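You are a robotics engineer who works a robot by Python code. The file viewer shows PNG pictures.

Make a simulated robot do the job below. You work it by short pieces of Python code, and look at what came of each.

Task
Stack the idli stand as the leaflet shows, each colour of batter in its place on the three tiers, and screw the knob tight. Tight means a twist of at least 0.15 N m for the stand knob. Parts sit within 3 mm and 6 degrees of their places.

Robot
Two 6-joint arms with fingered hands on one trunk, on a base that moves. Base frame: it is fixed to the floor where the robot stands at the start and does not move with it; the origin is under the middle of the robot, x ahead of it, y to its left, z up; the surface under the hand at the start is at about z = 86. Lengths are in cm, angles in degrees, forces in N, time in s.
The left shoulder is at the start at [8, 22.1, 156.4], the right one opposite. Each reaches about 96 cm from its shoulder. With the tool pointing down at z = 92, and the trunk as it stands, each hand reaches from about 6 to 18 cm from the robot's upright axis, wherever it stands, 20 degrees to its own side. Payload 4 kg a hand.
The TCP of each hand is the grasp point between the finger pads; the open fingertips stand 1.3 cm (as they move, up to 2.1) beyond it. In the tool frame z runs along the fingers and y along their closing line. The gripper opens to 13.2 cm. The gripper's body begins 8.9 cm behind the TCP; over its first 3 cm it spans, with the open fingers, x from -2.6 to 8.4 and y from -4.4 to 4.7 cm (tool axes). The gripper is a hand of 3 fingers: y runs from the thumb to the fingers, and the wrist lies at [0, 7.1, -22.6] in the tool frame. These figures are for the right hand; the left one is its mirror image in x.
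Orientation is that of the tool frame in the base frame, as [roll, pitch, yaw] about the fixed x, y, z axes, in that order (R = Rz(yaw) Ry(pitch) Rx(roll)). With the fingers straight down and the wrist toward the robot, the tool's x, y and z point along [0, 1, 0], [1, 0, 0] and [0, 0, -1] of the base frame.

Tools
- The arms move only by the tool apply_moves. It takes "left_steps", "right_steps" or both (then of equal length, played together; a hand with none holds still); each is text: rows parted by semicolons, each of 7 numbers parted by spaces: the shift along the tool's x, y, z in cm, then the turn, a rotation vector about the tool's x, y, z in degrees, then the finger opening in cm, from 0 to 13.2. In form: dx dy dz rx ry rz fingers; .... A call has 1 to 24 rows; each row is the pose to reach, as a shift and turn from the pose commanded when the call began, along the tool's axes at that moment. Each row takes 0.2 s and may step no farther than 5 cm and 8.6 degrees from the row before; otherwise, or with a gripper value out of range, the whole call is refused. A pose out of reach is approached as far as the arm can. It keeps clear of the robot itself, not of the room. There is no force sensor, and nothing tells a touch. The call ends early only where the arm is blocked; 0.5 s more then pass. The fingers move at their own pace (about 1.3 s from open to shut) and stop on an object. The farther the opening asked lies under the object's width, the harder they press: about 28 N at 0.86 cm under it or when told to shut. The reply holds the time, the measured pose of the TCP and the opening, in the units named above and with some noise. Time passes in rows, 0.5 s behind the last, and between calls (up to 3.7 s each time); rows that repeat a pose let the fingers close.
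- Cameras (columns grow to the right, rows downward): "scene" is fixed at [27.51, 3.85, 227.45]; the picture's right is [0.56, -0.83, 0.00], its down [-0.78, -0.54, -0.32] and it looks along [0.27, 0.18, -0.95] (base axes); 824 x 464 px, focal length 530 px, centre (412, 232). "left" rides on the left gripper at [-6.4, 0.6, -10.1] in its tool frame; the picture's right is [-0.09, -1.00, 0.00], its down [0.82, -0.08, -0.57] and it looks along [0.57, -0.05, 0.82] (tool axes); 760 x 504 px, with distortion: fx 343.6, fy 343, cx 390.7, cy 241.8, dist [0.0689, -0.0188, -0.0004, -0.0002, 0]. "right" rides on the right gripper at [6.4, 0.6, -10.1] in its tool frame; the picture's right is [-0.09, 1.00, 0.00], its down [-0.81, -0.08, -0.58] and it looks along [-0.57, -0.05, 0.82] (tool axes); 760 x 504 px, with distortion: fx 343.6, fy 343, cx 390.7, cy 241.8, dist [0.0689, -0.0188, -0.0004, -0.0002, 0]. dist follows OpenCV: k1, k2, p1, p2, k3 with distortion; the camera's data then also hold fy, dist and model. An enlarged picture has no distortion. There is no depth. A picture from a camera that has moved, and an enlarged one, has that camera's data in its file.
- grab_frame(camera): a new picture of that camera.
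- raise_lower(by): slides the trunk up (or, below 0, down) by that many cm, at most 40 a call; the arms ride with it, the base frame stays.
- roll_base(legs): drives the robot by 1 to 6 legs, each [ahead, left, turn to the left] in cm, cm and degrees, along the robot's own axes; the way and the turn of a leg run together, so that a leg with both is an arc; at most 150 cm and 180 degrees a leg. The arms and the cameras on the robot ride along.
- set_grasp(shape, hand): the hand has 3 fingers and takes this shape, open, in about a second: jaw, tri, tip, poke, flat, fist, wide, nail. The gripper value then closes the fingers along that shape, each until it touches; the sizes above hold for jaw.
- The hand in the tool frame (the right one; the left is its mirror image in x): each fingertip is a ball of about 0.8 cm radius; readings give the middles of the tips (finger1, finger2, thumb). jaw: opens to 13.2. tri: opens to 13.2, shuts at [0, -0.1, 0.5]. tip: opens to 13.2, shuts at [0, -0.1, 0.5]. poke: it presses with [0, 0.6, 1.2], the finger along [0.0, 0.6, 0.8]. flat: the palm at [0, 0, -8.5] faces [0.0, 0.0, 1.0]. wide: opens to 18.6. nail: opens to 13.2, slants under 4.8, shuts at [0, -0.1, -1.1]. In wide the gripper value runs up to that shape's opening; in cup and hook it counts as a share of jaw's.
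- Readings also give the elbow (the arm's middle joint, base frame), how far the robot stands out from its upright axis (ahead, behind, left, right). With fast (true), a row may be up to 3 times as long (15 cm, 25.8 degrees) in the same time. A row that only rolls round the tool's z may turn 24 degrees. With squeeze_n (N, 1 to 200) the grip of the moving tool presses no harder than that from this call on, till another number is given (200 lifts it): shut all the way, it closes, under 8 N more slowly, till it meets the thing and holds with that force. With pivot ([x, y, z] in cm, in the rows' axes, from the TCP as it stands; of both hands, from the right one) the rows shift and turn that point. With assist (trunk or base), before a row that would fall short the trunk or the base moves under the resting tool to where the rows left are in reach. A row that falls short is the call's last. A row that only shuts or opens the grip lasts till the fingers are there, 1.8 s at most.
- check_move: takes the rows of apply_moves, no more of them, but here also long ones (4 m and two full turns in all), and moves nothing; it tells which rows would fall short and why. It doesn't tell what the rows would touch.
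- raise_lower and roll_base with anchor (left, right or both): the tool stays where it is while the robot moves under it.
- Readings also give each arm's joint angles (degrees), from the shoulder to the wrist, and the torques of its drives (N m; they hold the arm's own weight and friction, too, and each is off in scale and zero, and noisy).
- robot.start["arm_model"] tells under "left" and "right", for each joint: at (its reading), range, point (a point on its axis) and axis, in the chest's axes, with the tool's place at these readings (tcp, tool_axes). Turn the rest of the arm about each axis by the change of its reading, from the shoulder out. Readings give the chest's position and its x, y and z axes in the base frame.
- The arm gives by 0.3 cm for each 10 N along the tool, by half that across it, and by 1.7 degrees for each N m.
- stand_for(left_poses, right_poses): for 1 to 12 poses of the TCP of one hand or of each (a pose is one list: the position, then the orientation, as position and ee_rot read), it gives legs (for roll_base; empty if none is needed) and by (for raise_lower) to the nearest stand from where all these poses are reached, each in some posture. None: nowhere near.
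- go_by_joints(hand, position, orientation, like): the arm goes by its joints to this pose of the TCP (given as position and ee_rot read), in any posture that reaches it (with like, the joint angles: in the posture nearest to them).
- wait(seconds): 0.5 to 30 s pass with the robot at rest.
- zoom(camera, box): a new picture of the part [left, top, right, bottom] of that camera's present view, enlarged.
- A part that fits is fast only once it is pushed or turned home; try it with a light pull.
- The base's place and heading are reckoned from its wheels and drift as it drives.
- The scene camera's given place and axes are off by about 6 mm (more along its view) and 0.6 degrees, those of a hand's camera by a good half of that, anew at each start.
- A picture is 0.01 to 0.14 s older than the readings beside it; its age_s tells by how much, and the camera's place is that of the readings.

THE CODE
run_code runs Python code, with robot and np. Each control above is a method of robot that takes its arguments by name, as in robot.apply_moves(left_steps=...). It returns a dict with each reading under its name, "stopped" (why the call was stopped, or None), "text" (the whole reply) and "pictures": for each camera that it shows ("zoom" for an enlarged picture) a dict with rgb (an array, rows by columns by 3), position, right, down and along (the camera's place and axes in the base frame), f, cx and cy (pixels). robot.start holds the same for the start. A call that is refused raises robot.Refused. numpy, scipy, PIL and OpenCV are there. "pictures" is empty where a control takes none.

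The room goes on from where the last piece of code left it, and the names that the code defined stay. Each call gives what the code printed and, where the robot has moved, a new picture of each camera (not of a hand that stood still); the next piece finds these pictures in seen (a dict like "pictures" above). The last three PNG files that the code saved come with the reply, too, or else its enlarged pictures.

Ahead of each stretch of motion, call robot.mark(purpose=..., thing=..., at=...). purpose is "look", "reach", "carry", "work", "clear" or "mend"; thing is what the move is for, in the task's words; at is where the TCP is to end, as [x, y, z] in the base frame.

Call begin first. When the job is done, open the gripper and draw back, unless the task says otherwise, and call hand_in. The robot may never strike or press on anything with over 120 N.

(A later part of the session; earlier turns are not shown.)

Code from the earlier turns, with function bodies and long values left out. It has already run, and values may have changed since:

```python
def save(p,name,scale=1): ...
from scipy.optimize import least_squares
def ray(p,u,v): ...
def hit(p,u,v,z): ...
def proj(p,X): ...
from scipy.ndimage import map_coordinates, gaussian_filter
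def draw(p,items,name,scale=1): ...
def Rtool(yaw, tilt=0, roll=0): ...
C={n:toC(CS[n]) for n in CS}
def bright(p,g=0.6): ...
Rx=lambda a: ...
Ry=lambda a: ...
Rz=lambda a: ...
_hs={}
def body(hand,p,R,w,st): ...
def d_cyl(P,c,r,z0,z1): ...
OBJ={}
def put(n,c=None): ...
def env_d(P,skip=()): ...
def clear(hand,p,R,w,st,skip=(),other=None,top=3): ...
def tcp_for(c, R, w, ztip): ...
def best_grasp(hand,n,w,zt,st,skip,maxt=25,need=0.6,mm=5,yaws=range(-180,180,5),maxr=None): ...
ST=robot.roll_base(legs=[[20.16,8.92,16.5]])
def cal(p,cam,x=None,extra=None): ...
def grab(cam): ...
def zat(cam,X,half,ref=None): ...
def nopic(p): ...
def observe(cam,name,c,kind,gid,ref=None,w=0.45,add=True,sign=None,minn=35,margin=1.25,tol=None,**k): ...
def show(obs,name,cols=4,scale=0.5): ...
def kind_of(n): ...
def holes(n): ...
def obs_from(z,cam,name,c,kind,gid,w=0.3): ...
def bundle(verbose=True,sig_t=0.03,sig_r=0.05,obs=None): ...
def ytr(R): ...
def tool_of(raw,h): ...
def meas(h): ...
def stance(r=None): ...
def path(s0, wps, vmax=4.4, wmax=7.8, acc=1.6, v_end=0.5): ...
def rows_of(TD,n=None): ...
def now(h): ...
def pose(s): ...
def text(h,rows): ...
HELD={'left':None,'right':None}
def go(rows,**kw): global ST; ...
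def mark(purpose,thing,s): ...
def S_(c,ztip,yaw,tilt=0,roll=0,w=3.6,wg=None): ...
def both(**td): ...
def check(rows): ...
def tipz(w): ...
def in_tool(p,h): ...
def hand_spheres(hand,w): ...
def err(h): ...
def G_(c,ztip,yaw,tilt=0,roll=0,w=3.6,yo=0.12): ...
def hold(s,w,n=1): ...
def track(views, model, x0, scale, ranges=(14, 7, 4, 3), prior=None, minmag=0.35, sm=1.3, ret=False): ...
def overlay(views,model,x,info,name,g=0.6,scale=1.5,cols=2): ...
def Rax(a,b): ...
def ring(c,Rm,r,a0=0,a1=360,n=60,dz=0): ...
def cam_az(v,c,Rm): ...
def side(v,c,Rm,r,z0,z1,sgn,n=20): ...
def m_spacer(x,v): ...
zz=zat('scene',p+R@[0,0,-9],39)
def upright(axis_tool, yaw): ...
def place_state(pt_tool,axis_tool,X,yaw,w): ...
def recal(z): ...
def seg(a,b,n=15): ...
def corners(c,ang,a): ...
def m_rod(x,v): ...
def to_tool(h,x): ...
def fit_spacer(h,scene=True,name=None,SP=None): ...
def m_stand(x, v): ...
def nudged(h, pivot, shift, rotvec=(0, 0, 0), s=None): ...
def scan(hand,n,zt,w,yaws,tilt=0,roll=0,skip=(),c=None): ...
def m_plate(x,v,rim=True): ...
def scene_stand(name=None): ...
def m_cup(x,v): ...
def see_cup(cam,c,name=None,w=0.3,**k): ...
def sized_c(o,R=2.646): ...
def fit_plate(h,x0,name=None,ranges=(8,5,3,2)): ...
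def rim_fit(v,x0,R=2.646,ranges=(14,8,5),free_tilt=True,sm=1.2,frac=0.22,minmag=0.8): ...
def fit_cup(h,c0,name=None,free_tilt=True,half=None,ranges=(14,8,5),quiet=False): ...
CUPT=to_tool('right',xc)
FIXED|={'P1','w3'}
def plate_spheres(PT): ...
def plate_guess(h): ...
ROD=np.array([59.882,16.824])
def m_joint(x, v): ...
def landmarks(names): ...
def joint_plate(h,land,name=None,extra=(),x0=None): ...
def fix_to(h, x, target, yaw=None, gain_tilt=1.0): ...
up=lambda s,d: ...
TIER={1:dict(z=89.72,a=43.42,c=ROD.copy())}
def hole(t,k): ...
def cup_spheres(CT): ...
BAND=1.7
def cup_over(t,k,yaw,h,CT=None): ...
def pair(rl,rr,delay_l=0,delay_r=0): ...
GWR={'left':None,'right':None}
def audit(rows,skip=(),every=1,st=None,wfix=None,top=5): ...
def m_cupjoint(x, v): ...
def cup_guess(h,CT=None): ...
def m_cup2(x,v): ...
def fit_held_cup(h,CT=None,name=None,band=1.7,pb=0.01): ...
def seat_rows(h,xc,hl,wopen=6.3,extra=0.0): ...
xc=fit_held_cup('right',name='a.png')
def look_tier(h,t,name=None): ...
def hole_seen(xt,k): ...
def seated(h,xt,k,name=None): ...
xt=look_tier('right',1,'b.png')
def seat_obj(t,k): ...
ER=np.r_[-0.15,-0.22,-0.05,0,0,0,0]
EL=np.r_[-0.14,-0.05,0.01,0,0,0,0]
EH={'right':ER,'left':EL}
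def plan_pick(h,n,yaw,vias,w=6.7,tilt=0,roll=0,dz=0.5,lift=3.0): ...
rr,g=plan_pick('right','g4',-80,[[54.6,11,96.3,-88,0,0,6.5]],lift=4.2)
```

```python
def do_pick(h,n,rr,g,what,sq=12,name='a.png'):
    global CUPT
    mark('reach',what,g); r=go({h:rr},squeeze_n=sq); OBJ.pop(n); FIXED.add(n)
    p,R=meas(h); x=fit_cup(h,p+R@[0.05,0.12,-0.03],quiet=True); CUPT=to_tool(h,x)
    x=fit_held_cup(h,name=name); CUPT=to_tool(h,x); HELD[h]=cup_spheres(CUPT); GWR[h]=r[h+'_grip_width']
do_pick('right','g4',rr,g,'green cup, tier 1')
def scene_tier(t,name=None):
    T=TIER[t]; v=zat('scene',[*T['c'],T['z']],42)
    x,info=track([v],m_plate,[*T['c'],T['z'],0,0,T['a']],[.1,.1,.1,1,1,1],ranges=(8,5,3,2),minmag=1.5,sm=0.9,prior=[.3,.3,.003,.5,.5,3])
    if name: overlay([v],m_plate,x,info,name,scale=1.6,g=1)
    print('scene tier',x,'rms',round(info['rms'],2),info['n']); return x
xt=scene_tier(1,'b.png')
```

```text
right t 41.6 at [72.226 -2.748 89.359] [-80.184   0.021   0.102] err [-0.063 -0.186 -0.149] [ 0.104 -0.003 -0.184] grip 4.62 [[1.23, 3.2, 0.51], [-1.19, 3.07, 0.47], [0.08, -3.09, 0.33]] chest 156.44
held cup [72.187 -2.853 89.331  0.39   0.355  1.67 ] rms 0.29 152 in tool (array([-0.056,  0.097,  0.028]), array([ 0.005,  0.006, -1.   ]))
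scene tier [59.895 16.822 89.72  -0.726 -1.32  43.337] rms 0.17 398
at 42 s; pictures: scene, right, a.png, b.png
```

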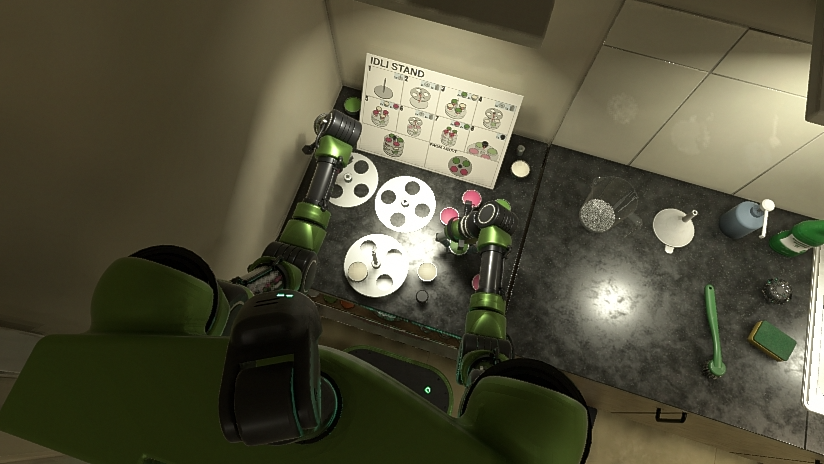

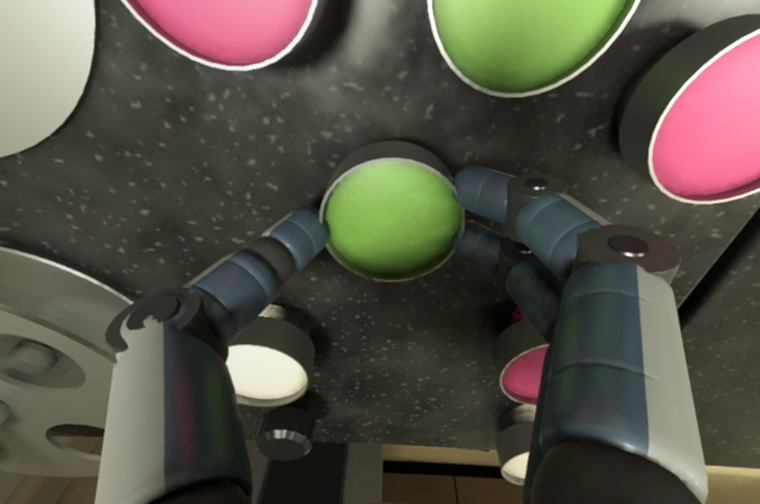

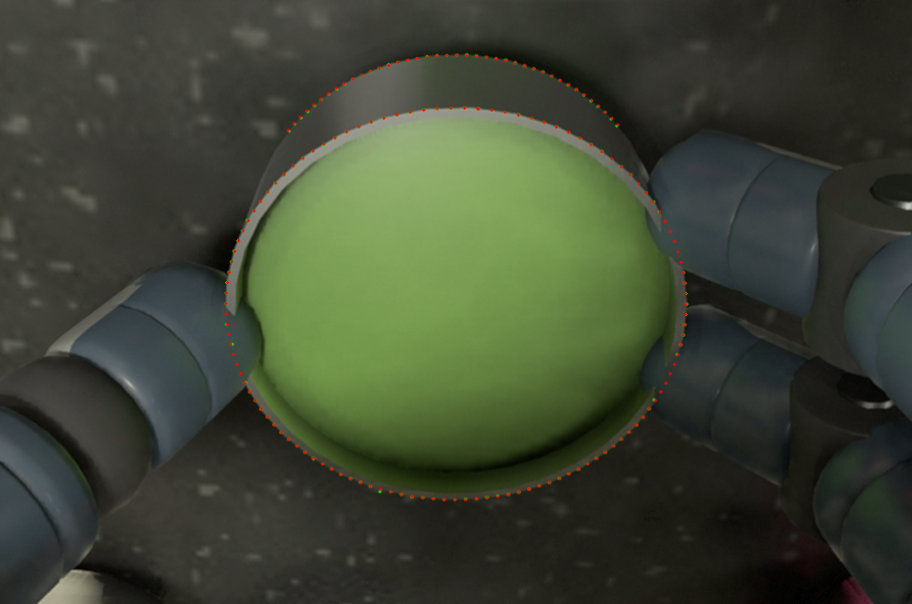

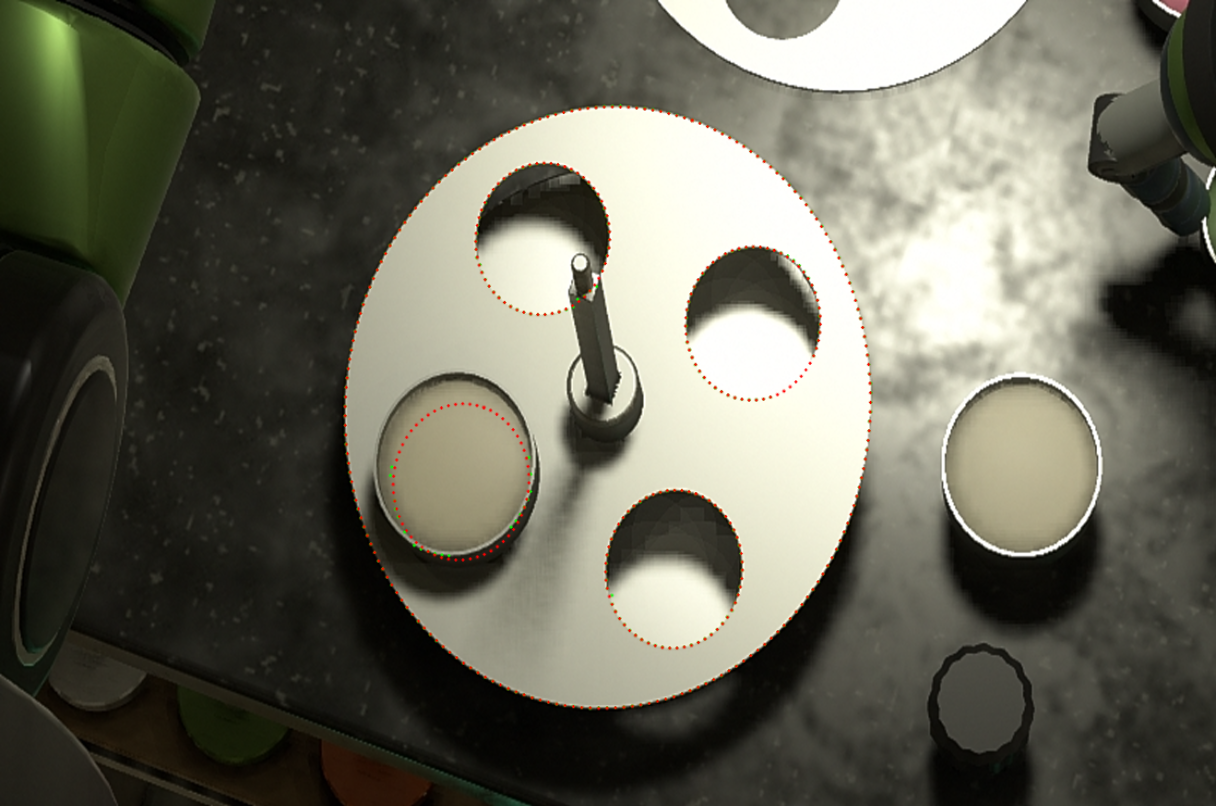

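```python
def scan_place(h,t,k,yaws,w=6.1):
    st=stance()
    for yw in yaws:
        out=[]
        for hh in (0,2.6):
            s=cup_over(t,k,yw,hh); o,L=clear(h,*pose(s),w,st,skip=('table','base','sp1','sp2','sp3')+tuple(f'tier{i}' for i in (1,2,3)),top=2); out.append((round(o['margin']),L))
        print(yw,out[0],out[1][0])
scan_place('right',1,'C',range(-90,-50,5))
def plan_carry(h,t,k,yaw,vias,lift,hh=2.6):
    hov=cup_over(t,k,yaw,hh)-EH[h]
    wps=[(up(now(h),lift),2.2,3)]+[(np.array(v,float),3.8,4) for v in vias]+[(up(hov,1.6),3.4,2.5),(hov,1.5,0)]
    rr=rows_of(path(now(h),wps,acc=1.2)); audit({h:rr},skip=('table',),top=6); return rr
rr=plan_carry('right',1,'C',-72,[],6.0)
```

```text
-90 (49, [(-0.07, 'c1D', 'tip'), (0.64, 'rod', 'palm')]) 47
-85 (47, [(-0.03, 'c1D', 'tip'), (0.9, 'rod', 'palm')]) 44
-80 (44, [(0.08, 'c1D', 'tip'), (1.18, 'rod', 'palm')]) 41
-75 (41, [(0.25, 'c1D', 'tip'), (1.46, 'rod', 'palm')]) 37
-70 (38, [(0.47, 'c1D', 'tip'), (1.06, 'rod', 'cam')]) 34
-65 (34, [(0.65, 'rod', 'cam'), (0.73, 'c1D', 'tip')]) 31
-60 (31, [(0.28, 'rod', 'cam'), (1.02, 'c1D', 'tip')]) 28
-55 (28, [(-0.04, 'rod', 'cam'), (1.33, 'c1D', 'tip')]) 25
right 11 rows; joint margin (22.2, 2, array([ -9.,   9.,   0.,  84.,  40., -93.,  91.])) max step 5.0 
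    [(0.89, 'rod', 'finger', 7), (1.15, 'tier1', 'held', 10), (1.96, 'c1D', 'tip', 10), (2.1, 'g3', 'tip', 0), (2.42, 'sp1', 'held', 10), (2.87, 'w2', 'held', 4)]
at 42 s; pictures: none, as the robot has not moved
```

```python
rr=plan_carry('right',1,'C',-68,[[57.5,7,96.3,-70,0,0,0]],6.0)
def do_carry(h,t,k,rr,what):
    global XT,XC,CUPT
    mark('carry',what,rr[-1]); go({h:rr})
    XT=look_tier(h,t,'b.png'); XC=fit_held_cup(h,name='a.png'); bb=XC[:3]-BAND*Rax(XC[3],XC[4])[:,2]; print('hole - band bottom',hole_seen(XT,k)-bb)
do_carry('right',1,'C',rr,'green cup, tier 1')
```

```text
right 11 rows; joint margin (21.1, 3, array([-12.,   5.,   0.,  90.,  40., -94.,  93.])) max step 6.0 
    [(1.15, 'tier1', 'held', 10), (1.47, 'rod', 'cam', 10), (2.03, 'c1D', 'tip', 10), (2.09, 'g3', 'tip', 0), (2.43, 'sp1', 'held', 10), (3.16, 'w2', 'held', 4)]
right t 44.3 at [56.056 13.241 94.179] [-68.175   0.182  -0.042] err [-0.146 -0.275  0.082] [ 0.234  0.225 -0.174] grip 4.57 [[1.16, 3.13, 0.54], [-1.19, 3.07, 0.47], [0.08, -3.09, 0.33]] chest 156.46
tier [59.834 16.712 89.675 -1.494  1.269 42.927] rms 0.75 124
held cup [56.039 13.126 94.135  0.264  0.342  1.7  ] rms 0.29 145 in tool (array([-0.058,  0.1  ,  0.044]), array([ 0.007,  0.007, -1.   ]))
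hole - band bottom [-0.071 -0.025 -2.58 ]
at 44 s; pictures: scene, right, b.png, a.png
```

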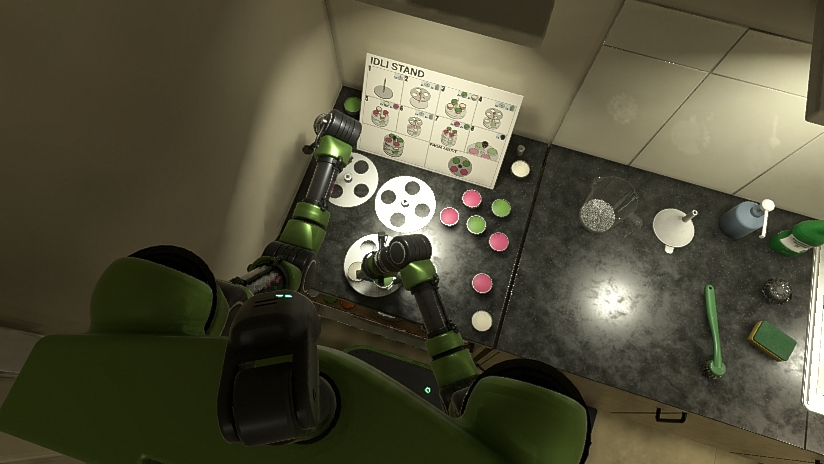

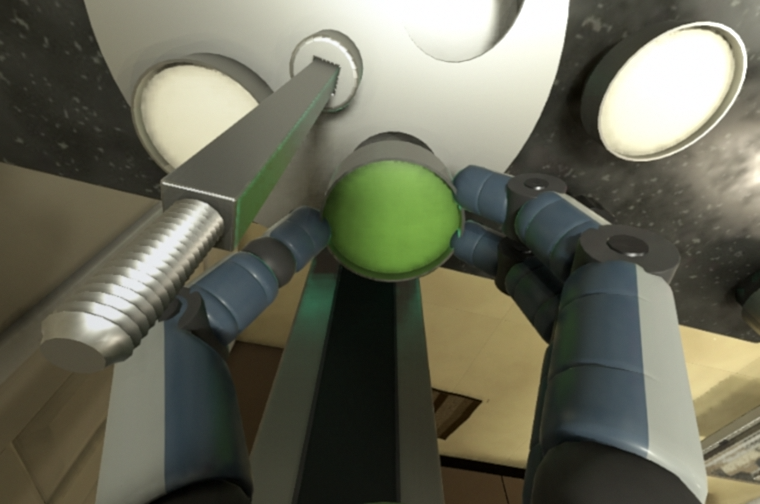

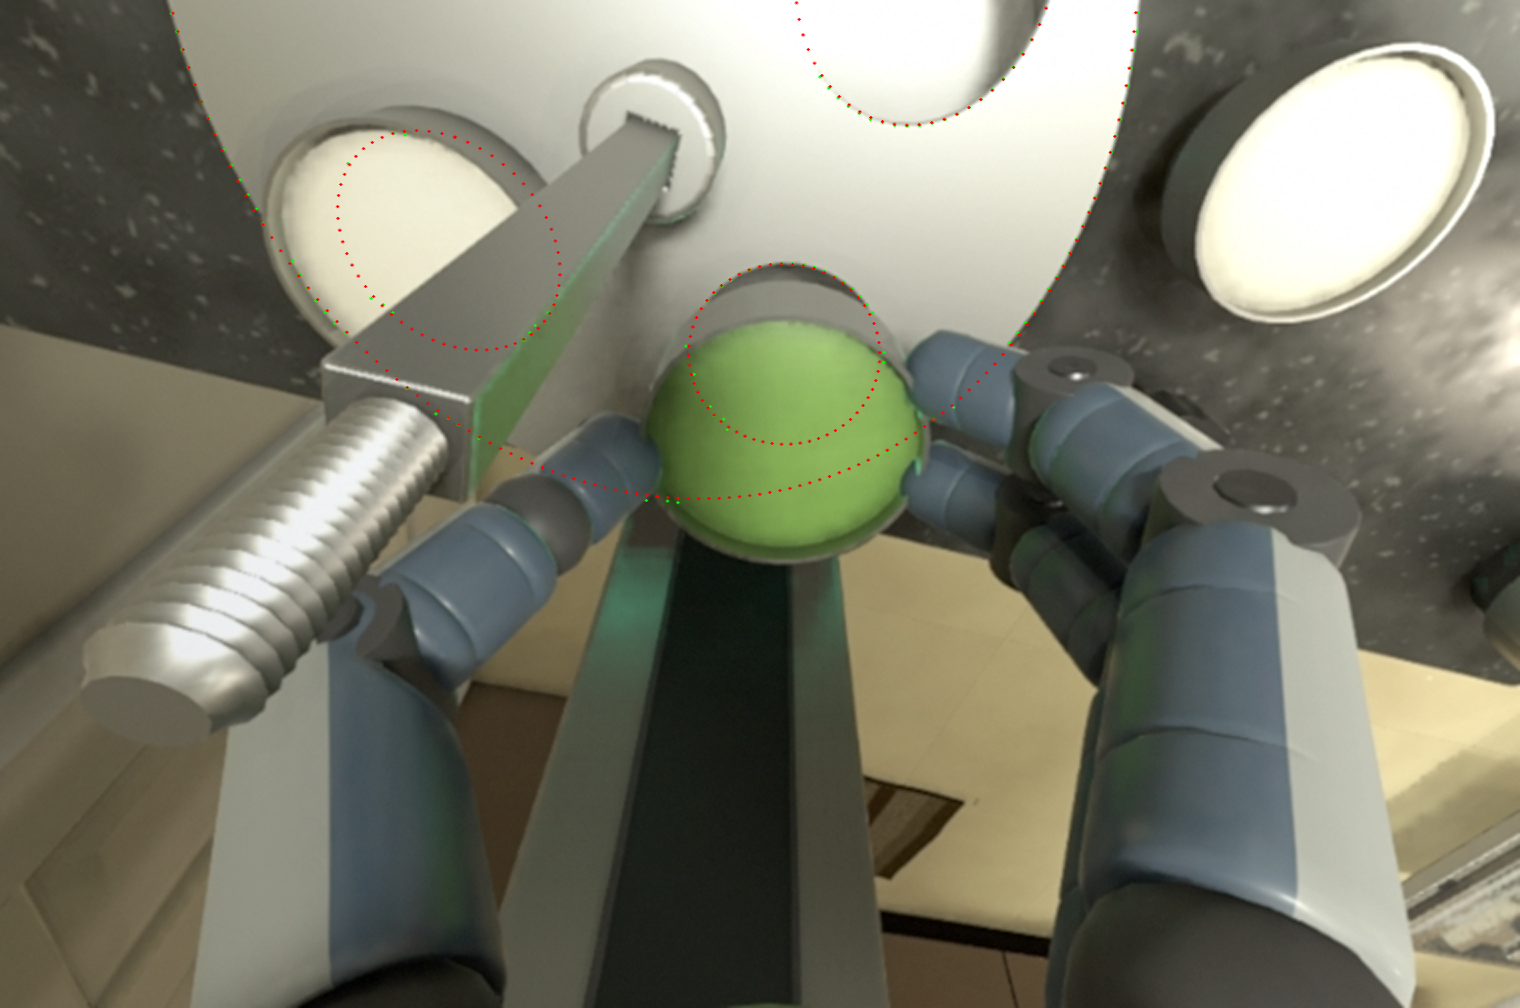

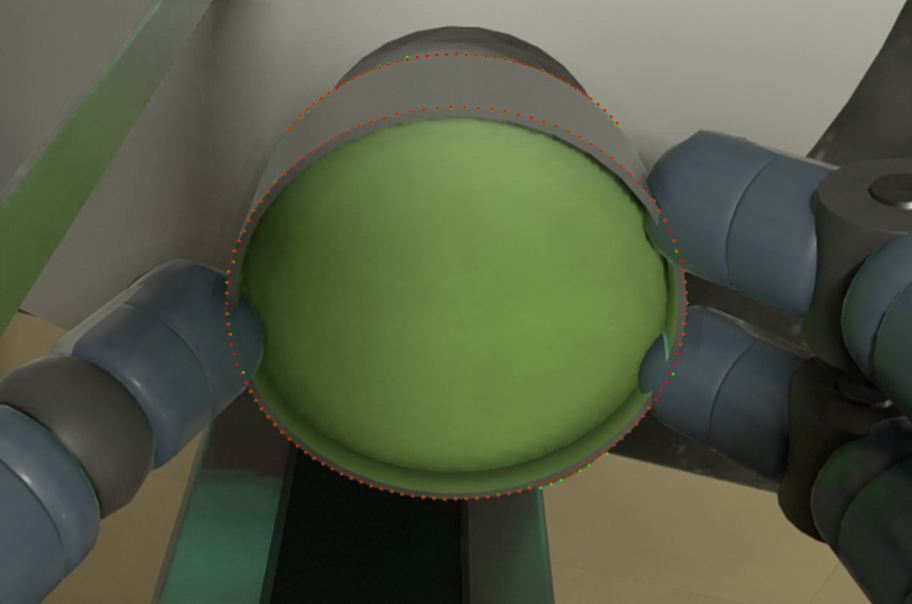

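```python
def occluders(h,extra=()):
    p,R=meas(h); w=ST[h+'_grip_width']; S,lab=hand_spheres(h,w); keep=[l in('tip','finger') for l in lab]; S=S[keep]
    O=[np.c_[S[:,:3]@R.T+p,S[:,3]+0.15]]
    for n,cy in OBJ.items():
        if n=='rod': O.append(np.array([[*ROD,z_,0.65] for z_ in np.arange(90,103.5,0.4)]))
    return np.vstack(O+list(extra))
def visible(v,P,O,cyls=()):
    d=P-v['position']; L=np.linalg.norm(d,axis=1); d=d/L[:,None]; oc=O[:,:3]-v['position']; t=d@oc.T
    m=((oc**2).sum(1)[None]-t**2<O[:,3][None]**2)&(t>0)&(t<L[:,None]); vis=~m.any(1)
    for c,r,z0,z1 in cyls:
        for zz_ in np.linspace(z0,z1,6):
            tt=(zz_-v['position'][2])/d[:,2]; Q=v['position']+d*tt[:,None]
            vis&=~((np.hypot(Q[:,0]-c[0],Q[:,1]-c[1])<r+0.08)&(tt<L+0.3))
    return vis.astype(float)
def look_tier(h,t,name=None,xc=None):
    x0=TIER[t].get('x',np.r_[TIER[t]['c'],TIER[t]['z'],0,0,TIER[t]['a']]); v=grab(h); O=occluders(h)
    cyls=[(hole(t,k),2.65,TIER[t]['z'],TIER[t]['z']+1.7) for k in 'ABCD' if f'c{t}{k}' in OBJ]+[(ROD,1.2,TIER[t]['z'],TIER[t]['z']+2)]
    if xc is not None: cyls+=[(xc[:3],2.65,xc[2]-1.7,xc[2]),(xc[:3],2.1,xc[2]-3.2,xc[2]-1.7)]
    Wt=[visible(v,P,O,cyls)*w for P,_,w in m_plate(x0,v)]
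    m=lambda x,v:[(P[w>0],s,1.0) for (P,s,_),w in zip(m_plate(x,v),Wt) if (w>0).sum()>2]
    def m(x,v): return [(P,s,w) for (P,s,_),w in zip(m_plate(x,v),Wt)]
    x,info=track([v],m,x0,[.1,.1,.1,1,1,1],ranges=(9,5,3,2),minmag=1,sm=0.9,prior=[.12,.12,.12,.15,.15,.3])
    if name:
        it=[(proj(v,P)[w>0],(255,0,0)) for P,_,w in m(x,v)]; draw(bright(v,0.8),it,name,1.6)
    print('tier',x,'shift',x[:3]-x0[:3],'sd',info['sd'][:3]); return x
TIER[1]['x']=xt.copy()
XT=look_tier('right',1,'b.png',XC); bb=XC[:3]-BAND*Rax(XC[3],XC[4])[:,2]; print('hole - band bottom',hole_seen(XT,'C')-bb)
```

```text
tier [59.787 16.714 89.686 -1.069 -1.339 43.453] shift [-0.108 -0.108 -0.034] sd [0.014 0.017 0.021]
hole - band bottom [-0.085 -0.061 -2.771]
at 44 s; pictures: b.png
```

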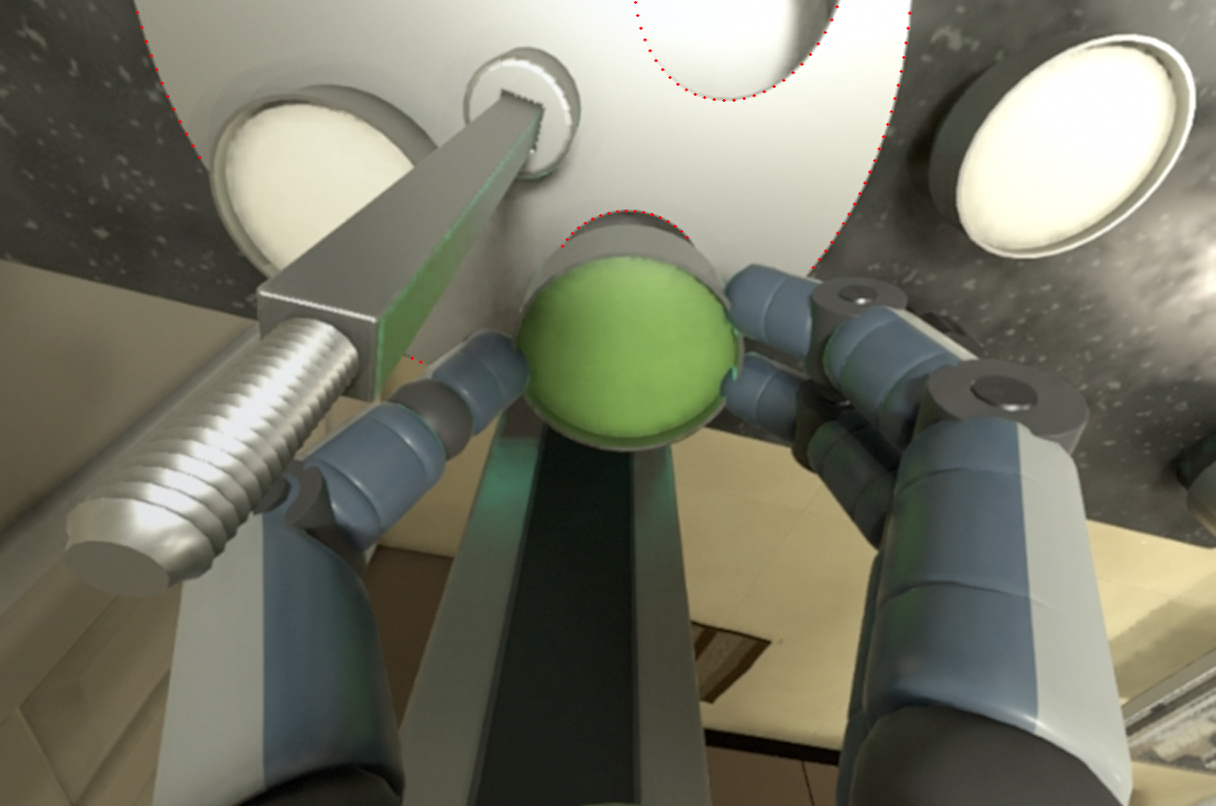

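```python
def do_seat(h,t,k,what,w=6.1):
    rr=seat_rows(h,XC,hole_seen(XT,k),w,extra=0.03); mark('carry',what,rr[-1]); r=go({h:rr}); HELD[h]=None; GWR[h]=None; seat_obj(t,k)
    xt=look_tier(h,t); x=seated(h,xt,k,'c.png'); d=x[:3]-hole_seen(xt,k)-[0,0,BAND]
    assert r['stopped'] is None and np.abs(d).max()<0.4, d
do_seat('right',1,'C','green cup, tier 1')
rr,g=plan_pick('right','g3',-60,[[60,5,96.5,-66,0,0,6.4]],w=6.6,lift=4.0)
do_pick('right','g3',rr,g,'green cup, tier 1'); TIER[1]['x']=scene_tier(1,'b.png')
scan_place('right',1,'A',range(-90,-40,10))
```

```text
right t 46.4 at [56.056 13.343 91.136] [-68.342   0.707  -0.578] err [-0.05  -0.118 -0.159] [ 0.196 -0.12  -0.343] grip 5.98 [[1.23, 3.78, 0.54], [-1.19, 3.85, 0.51], [0.04, -3.94, 0.37]] chest 156.46
tier [59.928 16.933 89.627 -0.686 -1.919 43.245] shift [ 0.033  0.111 -0.093] sd [0.022 0.02  0.016]
cup - seat [ 0.015 -0.123 -0.046] tilt [0.977 0.171] rms 0.28 162
right 12 rows; joint margin (13.1, 7, array([  -9.,   16.,    0.,   74.,   38., -102.,   75.])) max step 10.0 
    [(0.53, 'g3', 'tip', 11), (0.6, 'c1C', 'tip', 0), (0.72, 'c1D', 'tip', 0), (0.84, 'p4', 'tip', 11), (0.97, 'rod', 'cam', 0), (1.03, 'g2', 'tip', 11)]
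right t 51.3 at [79.687 -5.349 89.473] [-59.97    0.232  -0.119] err [ 0.158 -0.002 -0.035] [ 0.013 -0.261  0.029] grip 4.44 [[1.17, 2.94, 0.47], [-1.14, 3.21, 0.61], [-0.04, -3.02, 0.39]] chest 156.48
held cup [79.856 -5.298 89.62  -9.813  8.067  1.699] rms 0.9 106 in tool (array([ 0.173,  0.041, -0.146]), array([ 0.21 , -0.075, -0.975]))
scene tier [59.908 16.819 89.72   0.334 -2.225 44.147] rms 0.2 369
-90 (38, [(-1.5, 'rod', 'palm'), (3.24, 'c1C', 'finger')]) 42
-80 (45, [(-1.21, 'rod', 'palm'), (3.88, 'c1C', 'finger')]) 49
-70 (50, [(-0.77, 'rod', 'palm'), (3.32, 'c1D', 'tip')]) 47
-60 (43, [(-0.64, 'rod', 'flange'), (2.62, 'c1D', 'tip')]) 40
-50 (36, [(-0.46, 'rod', 'flange'), (1.93, 'c1D', 'tip')]) 32
at 51 s; pictures: scene, right, c.png, a.png, b.png
```

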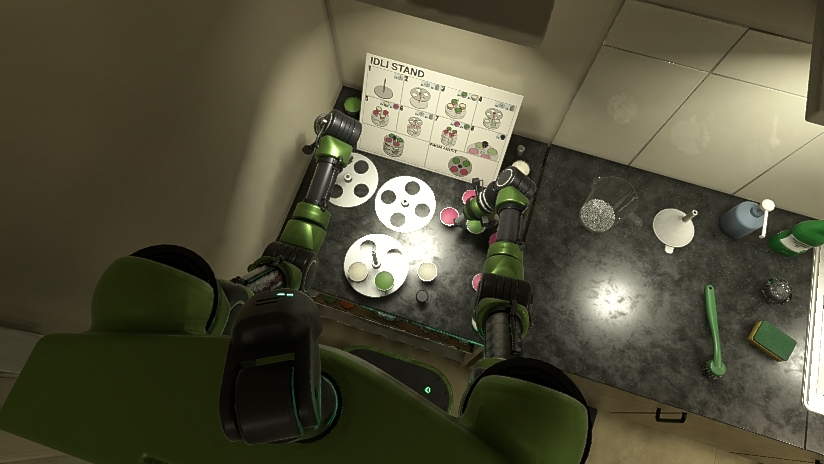

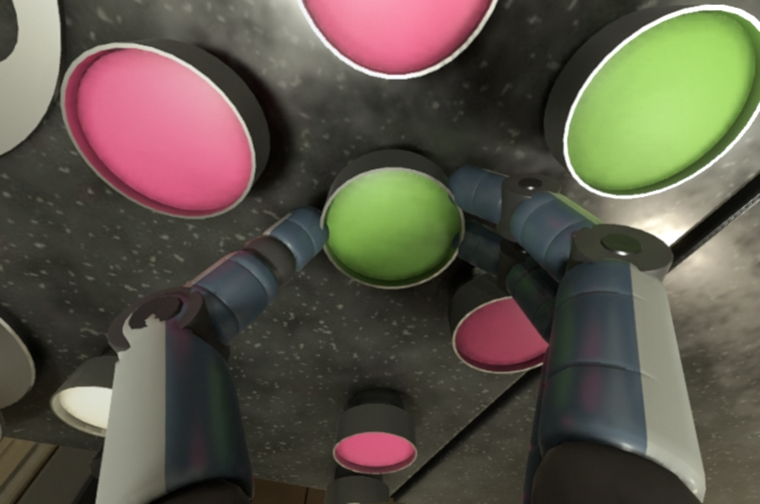

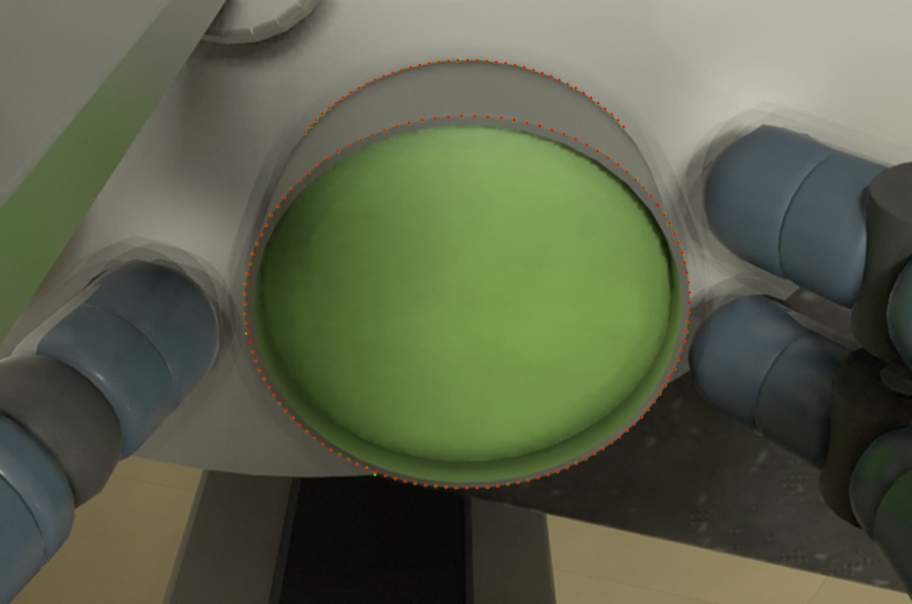

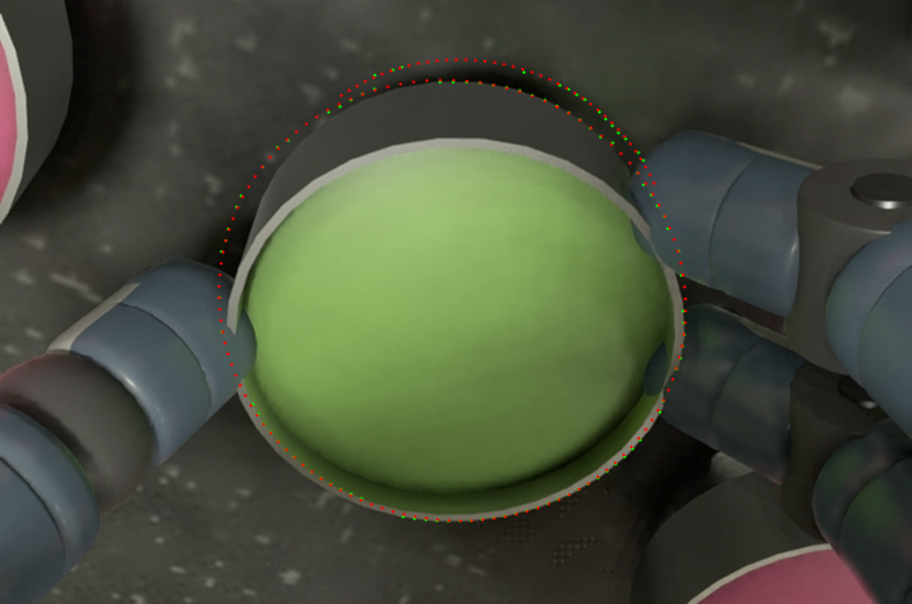

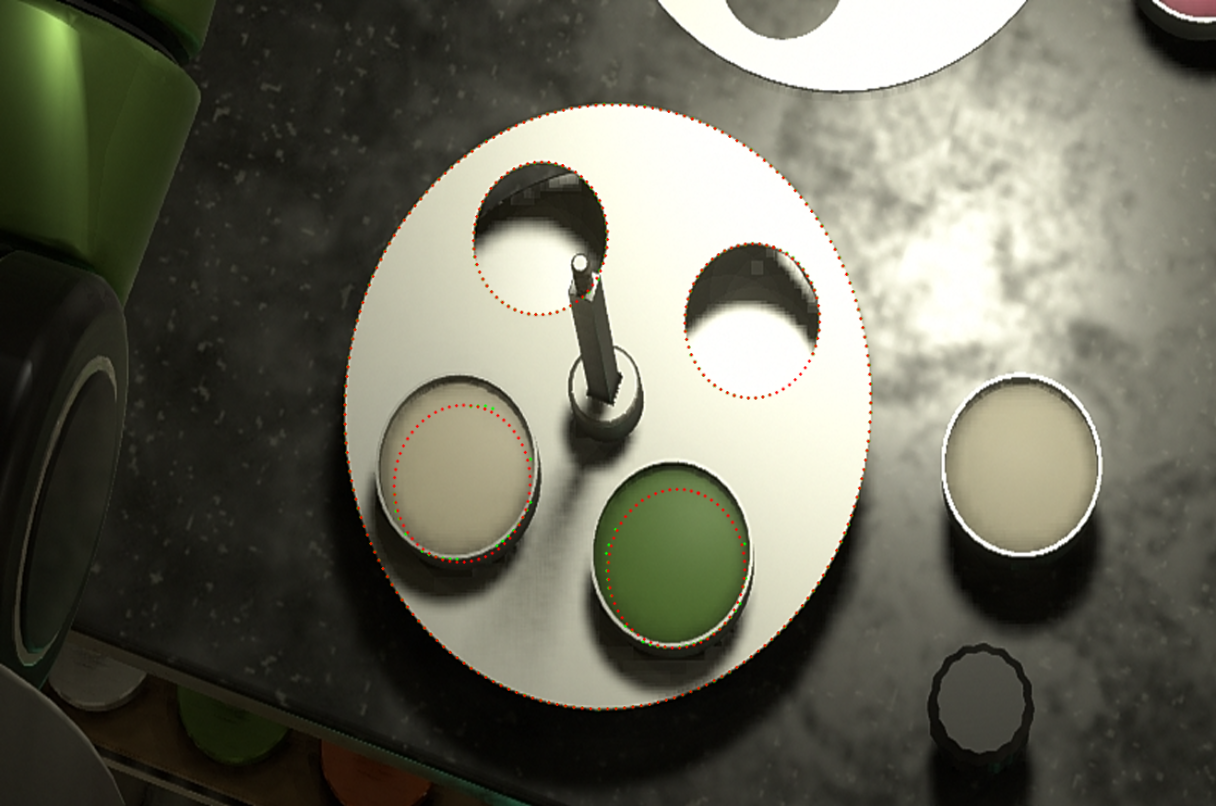

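```python
def cup_from_tips(h):
    T=np.array(ST[h+'_fingertips']); s=least_squares(lambda c:np.r_[np.linalg.norm(T[:,:2]-c[:2],axis=1)-c[2]-np.array([0,0,-0.08])],[0,0,3.2]).x; return s[:2]
def coarse_cup(h,z0=0.0,R_ax=None):
    p,R=meas(h); c=cup_from_tips(h); v=zat(h,p+R@[c[0],c[1],0.5],96); g=gaussian_filter(v['rgb'].astype(float).mean(2),1.5); gy,gx=np.gradient(np.log(g+15)); M=np.minimum(np.hypot(gx,gy),0.05)
    Rm=np.eye(3); best=[]
    for dx in np.arange(-0.3,0.31,0.04):
        for dy in np.arange(-0.2,0.21,0.04):
            for dz in np.arange(-0.3,0.31,0.06):
                X=p+R@[c[0]+dx,c[1]+dy,z0+dz]; az,_=cam_az(v,X,Rm)
                uv=proj(v,np.vstack([ring(X,Rm,2.646,n=60),ring(X,Rm,2.52,n=40),ring(X,Rm,2.646,az-45,az+45,16,dz=-1.7)]))
                best.append((map_coordinates(M,[uv[:,1],uv[:,0]],order=1,mode='nearest').mean(),*X))
    X=np.array(max(best)[1:]); return R.T@(X-p),R.T@np.array([0,0,1.])
def measure_held(h,name='a.png'):
    global CUPT
    CUPT=coarse_cup(h); x=fit_held_cup(h,name=name); CUPT=to_tool(h,x); HELD[h]=cup_spheres(CUPT); GWR[h]=ST[h+'_grip_width']
def do_pick(h,n,rr,g,what,sq=12,name='a.png'):
    mark('reach',what,g); r=go({h:rr},squeeze_n=sq); OBJ.pop(n); FIXED.add(n); measure_held(h,name)
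print(cup_from_tips('right')); measure_held('right')
p,R=meas('right'); zq=zat('scene',p+R@[0,0,-12],39); save(bright(zq,0.6),'b.png',2)
scan_place('right',1,'A',range(-90,-40,10))
```

```text
[-0.333  0.1  ]
held cup [79.435 -5.594 89.549  0.794  0.368  1.682] rms 0.25 151 in tool (array([-0.34 ,  0.086, -0.077]), array([ 0.003,  0.017, -1.   ]))
-90 (50, [(1.1, 'rod', 'palm'), (4.1, 'c1C', 'tip')]) 48
-80 (47, [(1.55, 'rod', 'palm'), (4.6, 'c1D', 'tip')]) 44
-70 (42, [(2.01, 'rod', 'palm'), (3.94, 'c1D', 'tip')]) 38
-60 (36, [(2.29, 'rod', 'palm'), (3.24, 'c1D', 'tip')]) 32
-50 (31, [(2.41, 'rod', 'palm'), (2.52, 'c1D', 'tip')]) 27
at 51 s; pictures: a.png, b.png
```

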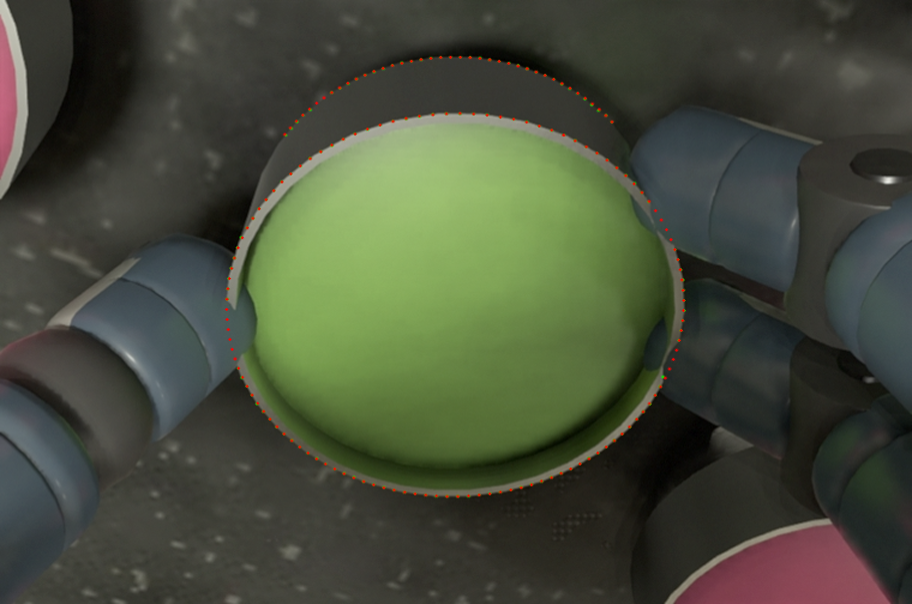

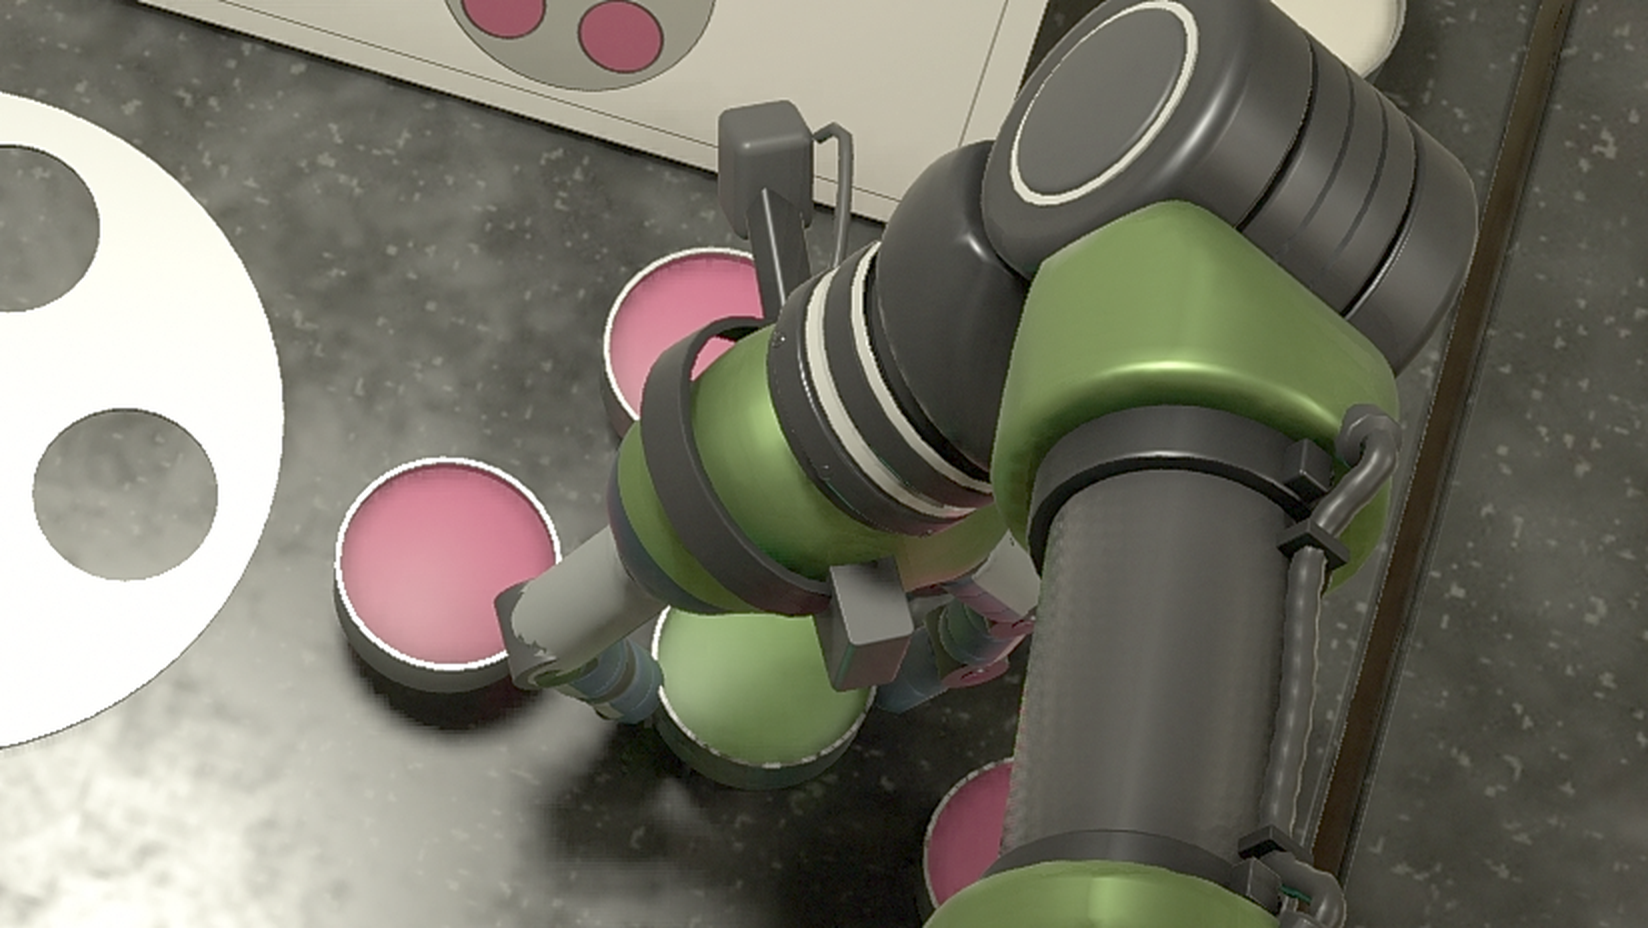

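```python
def view_in(v,p,R):
    q=dict(v); q['position']=R.T@(v['position']-p)
    for k in ('right','down','along'): q[k]=R.T@v[k]
    return q
va=view_in(recal(zz),np.array([64.713,-3.383,88.068]),Rtool(-100,-21.963,0.169)); vb=view_in(zq,p,R)
def tri(views,uvs):
    A=np.zeros((3,3)); b=np.zeros(3)
    for v,uv in zip(views,uvs):
        d=ray(v,*uv)[0]; d/=np.linalg.norm(d); M=np.eye(3)-np.outer(d,d); A+=M; b+=M@v['position']
    return np.linalg.solve(A,b)
for a_,b_ in [((800,424),(829,566)),((855,448),(893,557)),((822,510),(913,633)),((764,485),(851,646)),((733,566),(836,692)),((793,591),(895,680))]:
    print(tri([va,vb],[np.array(a_)/2,np.array(b_)/2]))
for nm,uv,zz_ in [('thumb knuckle outer',(497,600),-4.9),('thumb knuckle outer2',(512,680),-4.4),('palm thumb side',(610,500),-10),('band',(641,410),-12.5),('band2',(700,325),-12.5),('cam tip',(755,103),-11.5),('cam left',(720,130),-11.5),('cable',(840,125),-11.5)]:
    print(nm,hit(vb,uv[0]/2,uv[1]/2,zz_))
```

```text
[ -2.773  -0.669 -13.207]
[ -2.995   0.61  -13.598]
[ -4.666   0.63  -13.357]
[ -4.615  -0.681 -13.166]
[ -4.643  -0.627 -10.272]
[ -4.657   0.7   -10.41 ]
thumb knuckle outer [ 0.724 -6.442 -4.9  ]
thumb knuckle outer2 [-1.043 -6.48  -4.4  ]
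palm thumb side [  0.749  -4.299 -10.   ]
band [  1.743  -3.607 -12.5  ]
band2 [  3.391  -1.887 -12.5  ]
cam tip [  8.635   0.786 -11.5  ]
cam left [  8.166  -0.126 -11.5  ]
cable [  7.732   2.484 -11.5  ]
at 51 s; pictures: none, as the robot has not moved
```

```python
_hand0=hand_spheres
def hand_spheres(hand,w):
    S,lab=_hand0('right',w); S=list(S); lab=list(lab)
    for z_ in (-10.9,-11.8,-12.7):
        for x_ in (-3.2,-4.0): S.append([x_,0,z_,0.9]); lab.append('bar')
    for a in np.radians(np.arange(180,361,20)): S.append([3.5*np.cos(a),3.7*np.sin(a),-12.0,0.65]); lab.append('band')
    for x_ in (3.5,5,6.5,7.4): S.append([x_,2.3,-11.7,0.35]); lab.append('cable')
    ym=np.interp(w/2+0.8,[0.8,2.7,7.4],[4.6,4.9,5.4])
    for x_ in (-0.6,0.6): S.append([x_,-ym-0.65,-4.7,0.65]); lab.append('finger')
    S=np.array(S,float)
    if hand=='left': S[:,0]*=-1
    return S,lab
_hs.clear()
scan_place('right',1,'A',range(-90,-50,10))
rr=plan_carry('right',1,'A',-72,[[69.5,15.5,96.6,-70,0,0,0]],6.0)
def do_carry(h,t,k,rr,what):
    global XT,XC,CUPT
    mark('carry',what,rr[-1]); r=go({h:rr}); assert r['stopped'] is None
    XC=fit_held_cup(h,name='a.png'); XT=look_tier(h,t,'b.png',XC); bb=XC[:3]-BAND*Rax(XC[3],XC[4])[:,2]; print('hole - band bottom',hole_seen(XT,k)-bb)
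```

```text
-90 (50, [(1.1, 'rod', 'palm'), (4.1, 'c1C', 'tip')]) 48
-80 (47, [(1.55, 'rod', 'palm'), (4.6, 'c1D', 'tip')]) 44
-70 (42, [(1.38, 'rod', 'bar'), (3.94, 'c1D', 'tip')]) 38
-60 (36, [(0.89, 'rod', 'bar'), (3.24, 'c1D', 'tip')]) 32
right 13 rows; joint margin (13.4, 2, array([  -5.,   25.,    0.,   61.,   37., -102.,   69.])) max step 7.0 
    [(1.15, 'tier1', 'held', 12), (1.73, 'p4', 'tip', 0), (2.23, 'g2', 'tip', 0), (2.23, 'p2', 'tip', 0), (2.28, 'rod', 'bar', 12), (2.65, 'c1D', 'held', 12)]
at 51 s; pictures: none, as the robot has not moved
```

```python
do_carry('right',1,'A',rr,'green cup, tier 1')
```

```text
right t 55.0 at [63.923 20.783 94.094] [-72.018   0.352  -0.716] err [-0.253 -0.086  0.102] [ 0.322 -0.104 -0.017] grip 4.47 [[1.14, 2.98, 0.6], [-1.19, 3.07, 0.4], [-0.04, -3.02, 0.39]] chest 156.46
held cup [63.624 20.619 94.166  0.254 -0.519  1.673] rms 0.32 147 in tool (array([-0.335,  0.065, -0.073]), array([-0.004,  0.014, -1.   ]))
tier [59.82  16.91  89.787  0.38  -2.052 44.231] shift [-0.088  0.091  0.067] sd [0.008 0.012 0.021]
hole - band bottom [-0.028 -0.023 -2.519]
at 55 s; pictures: scene, right, a.png, b.png
```

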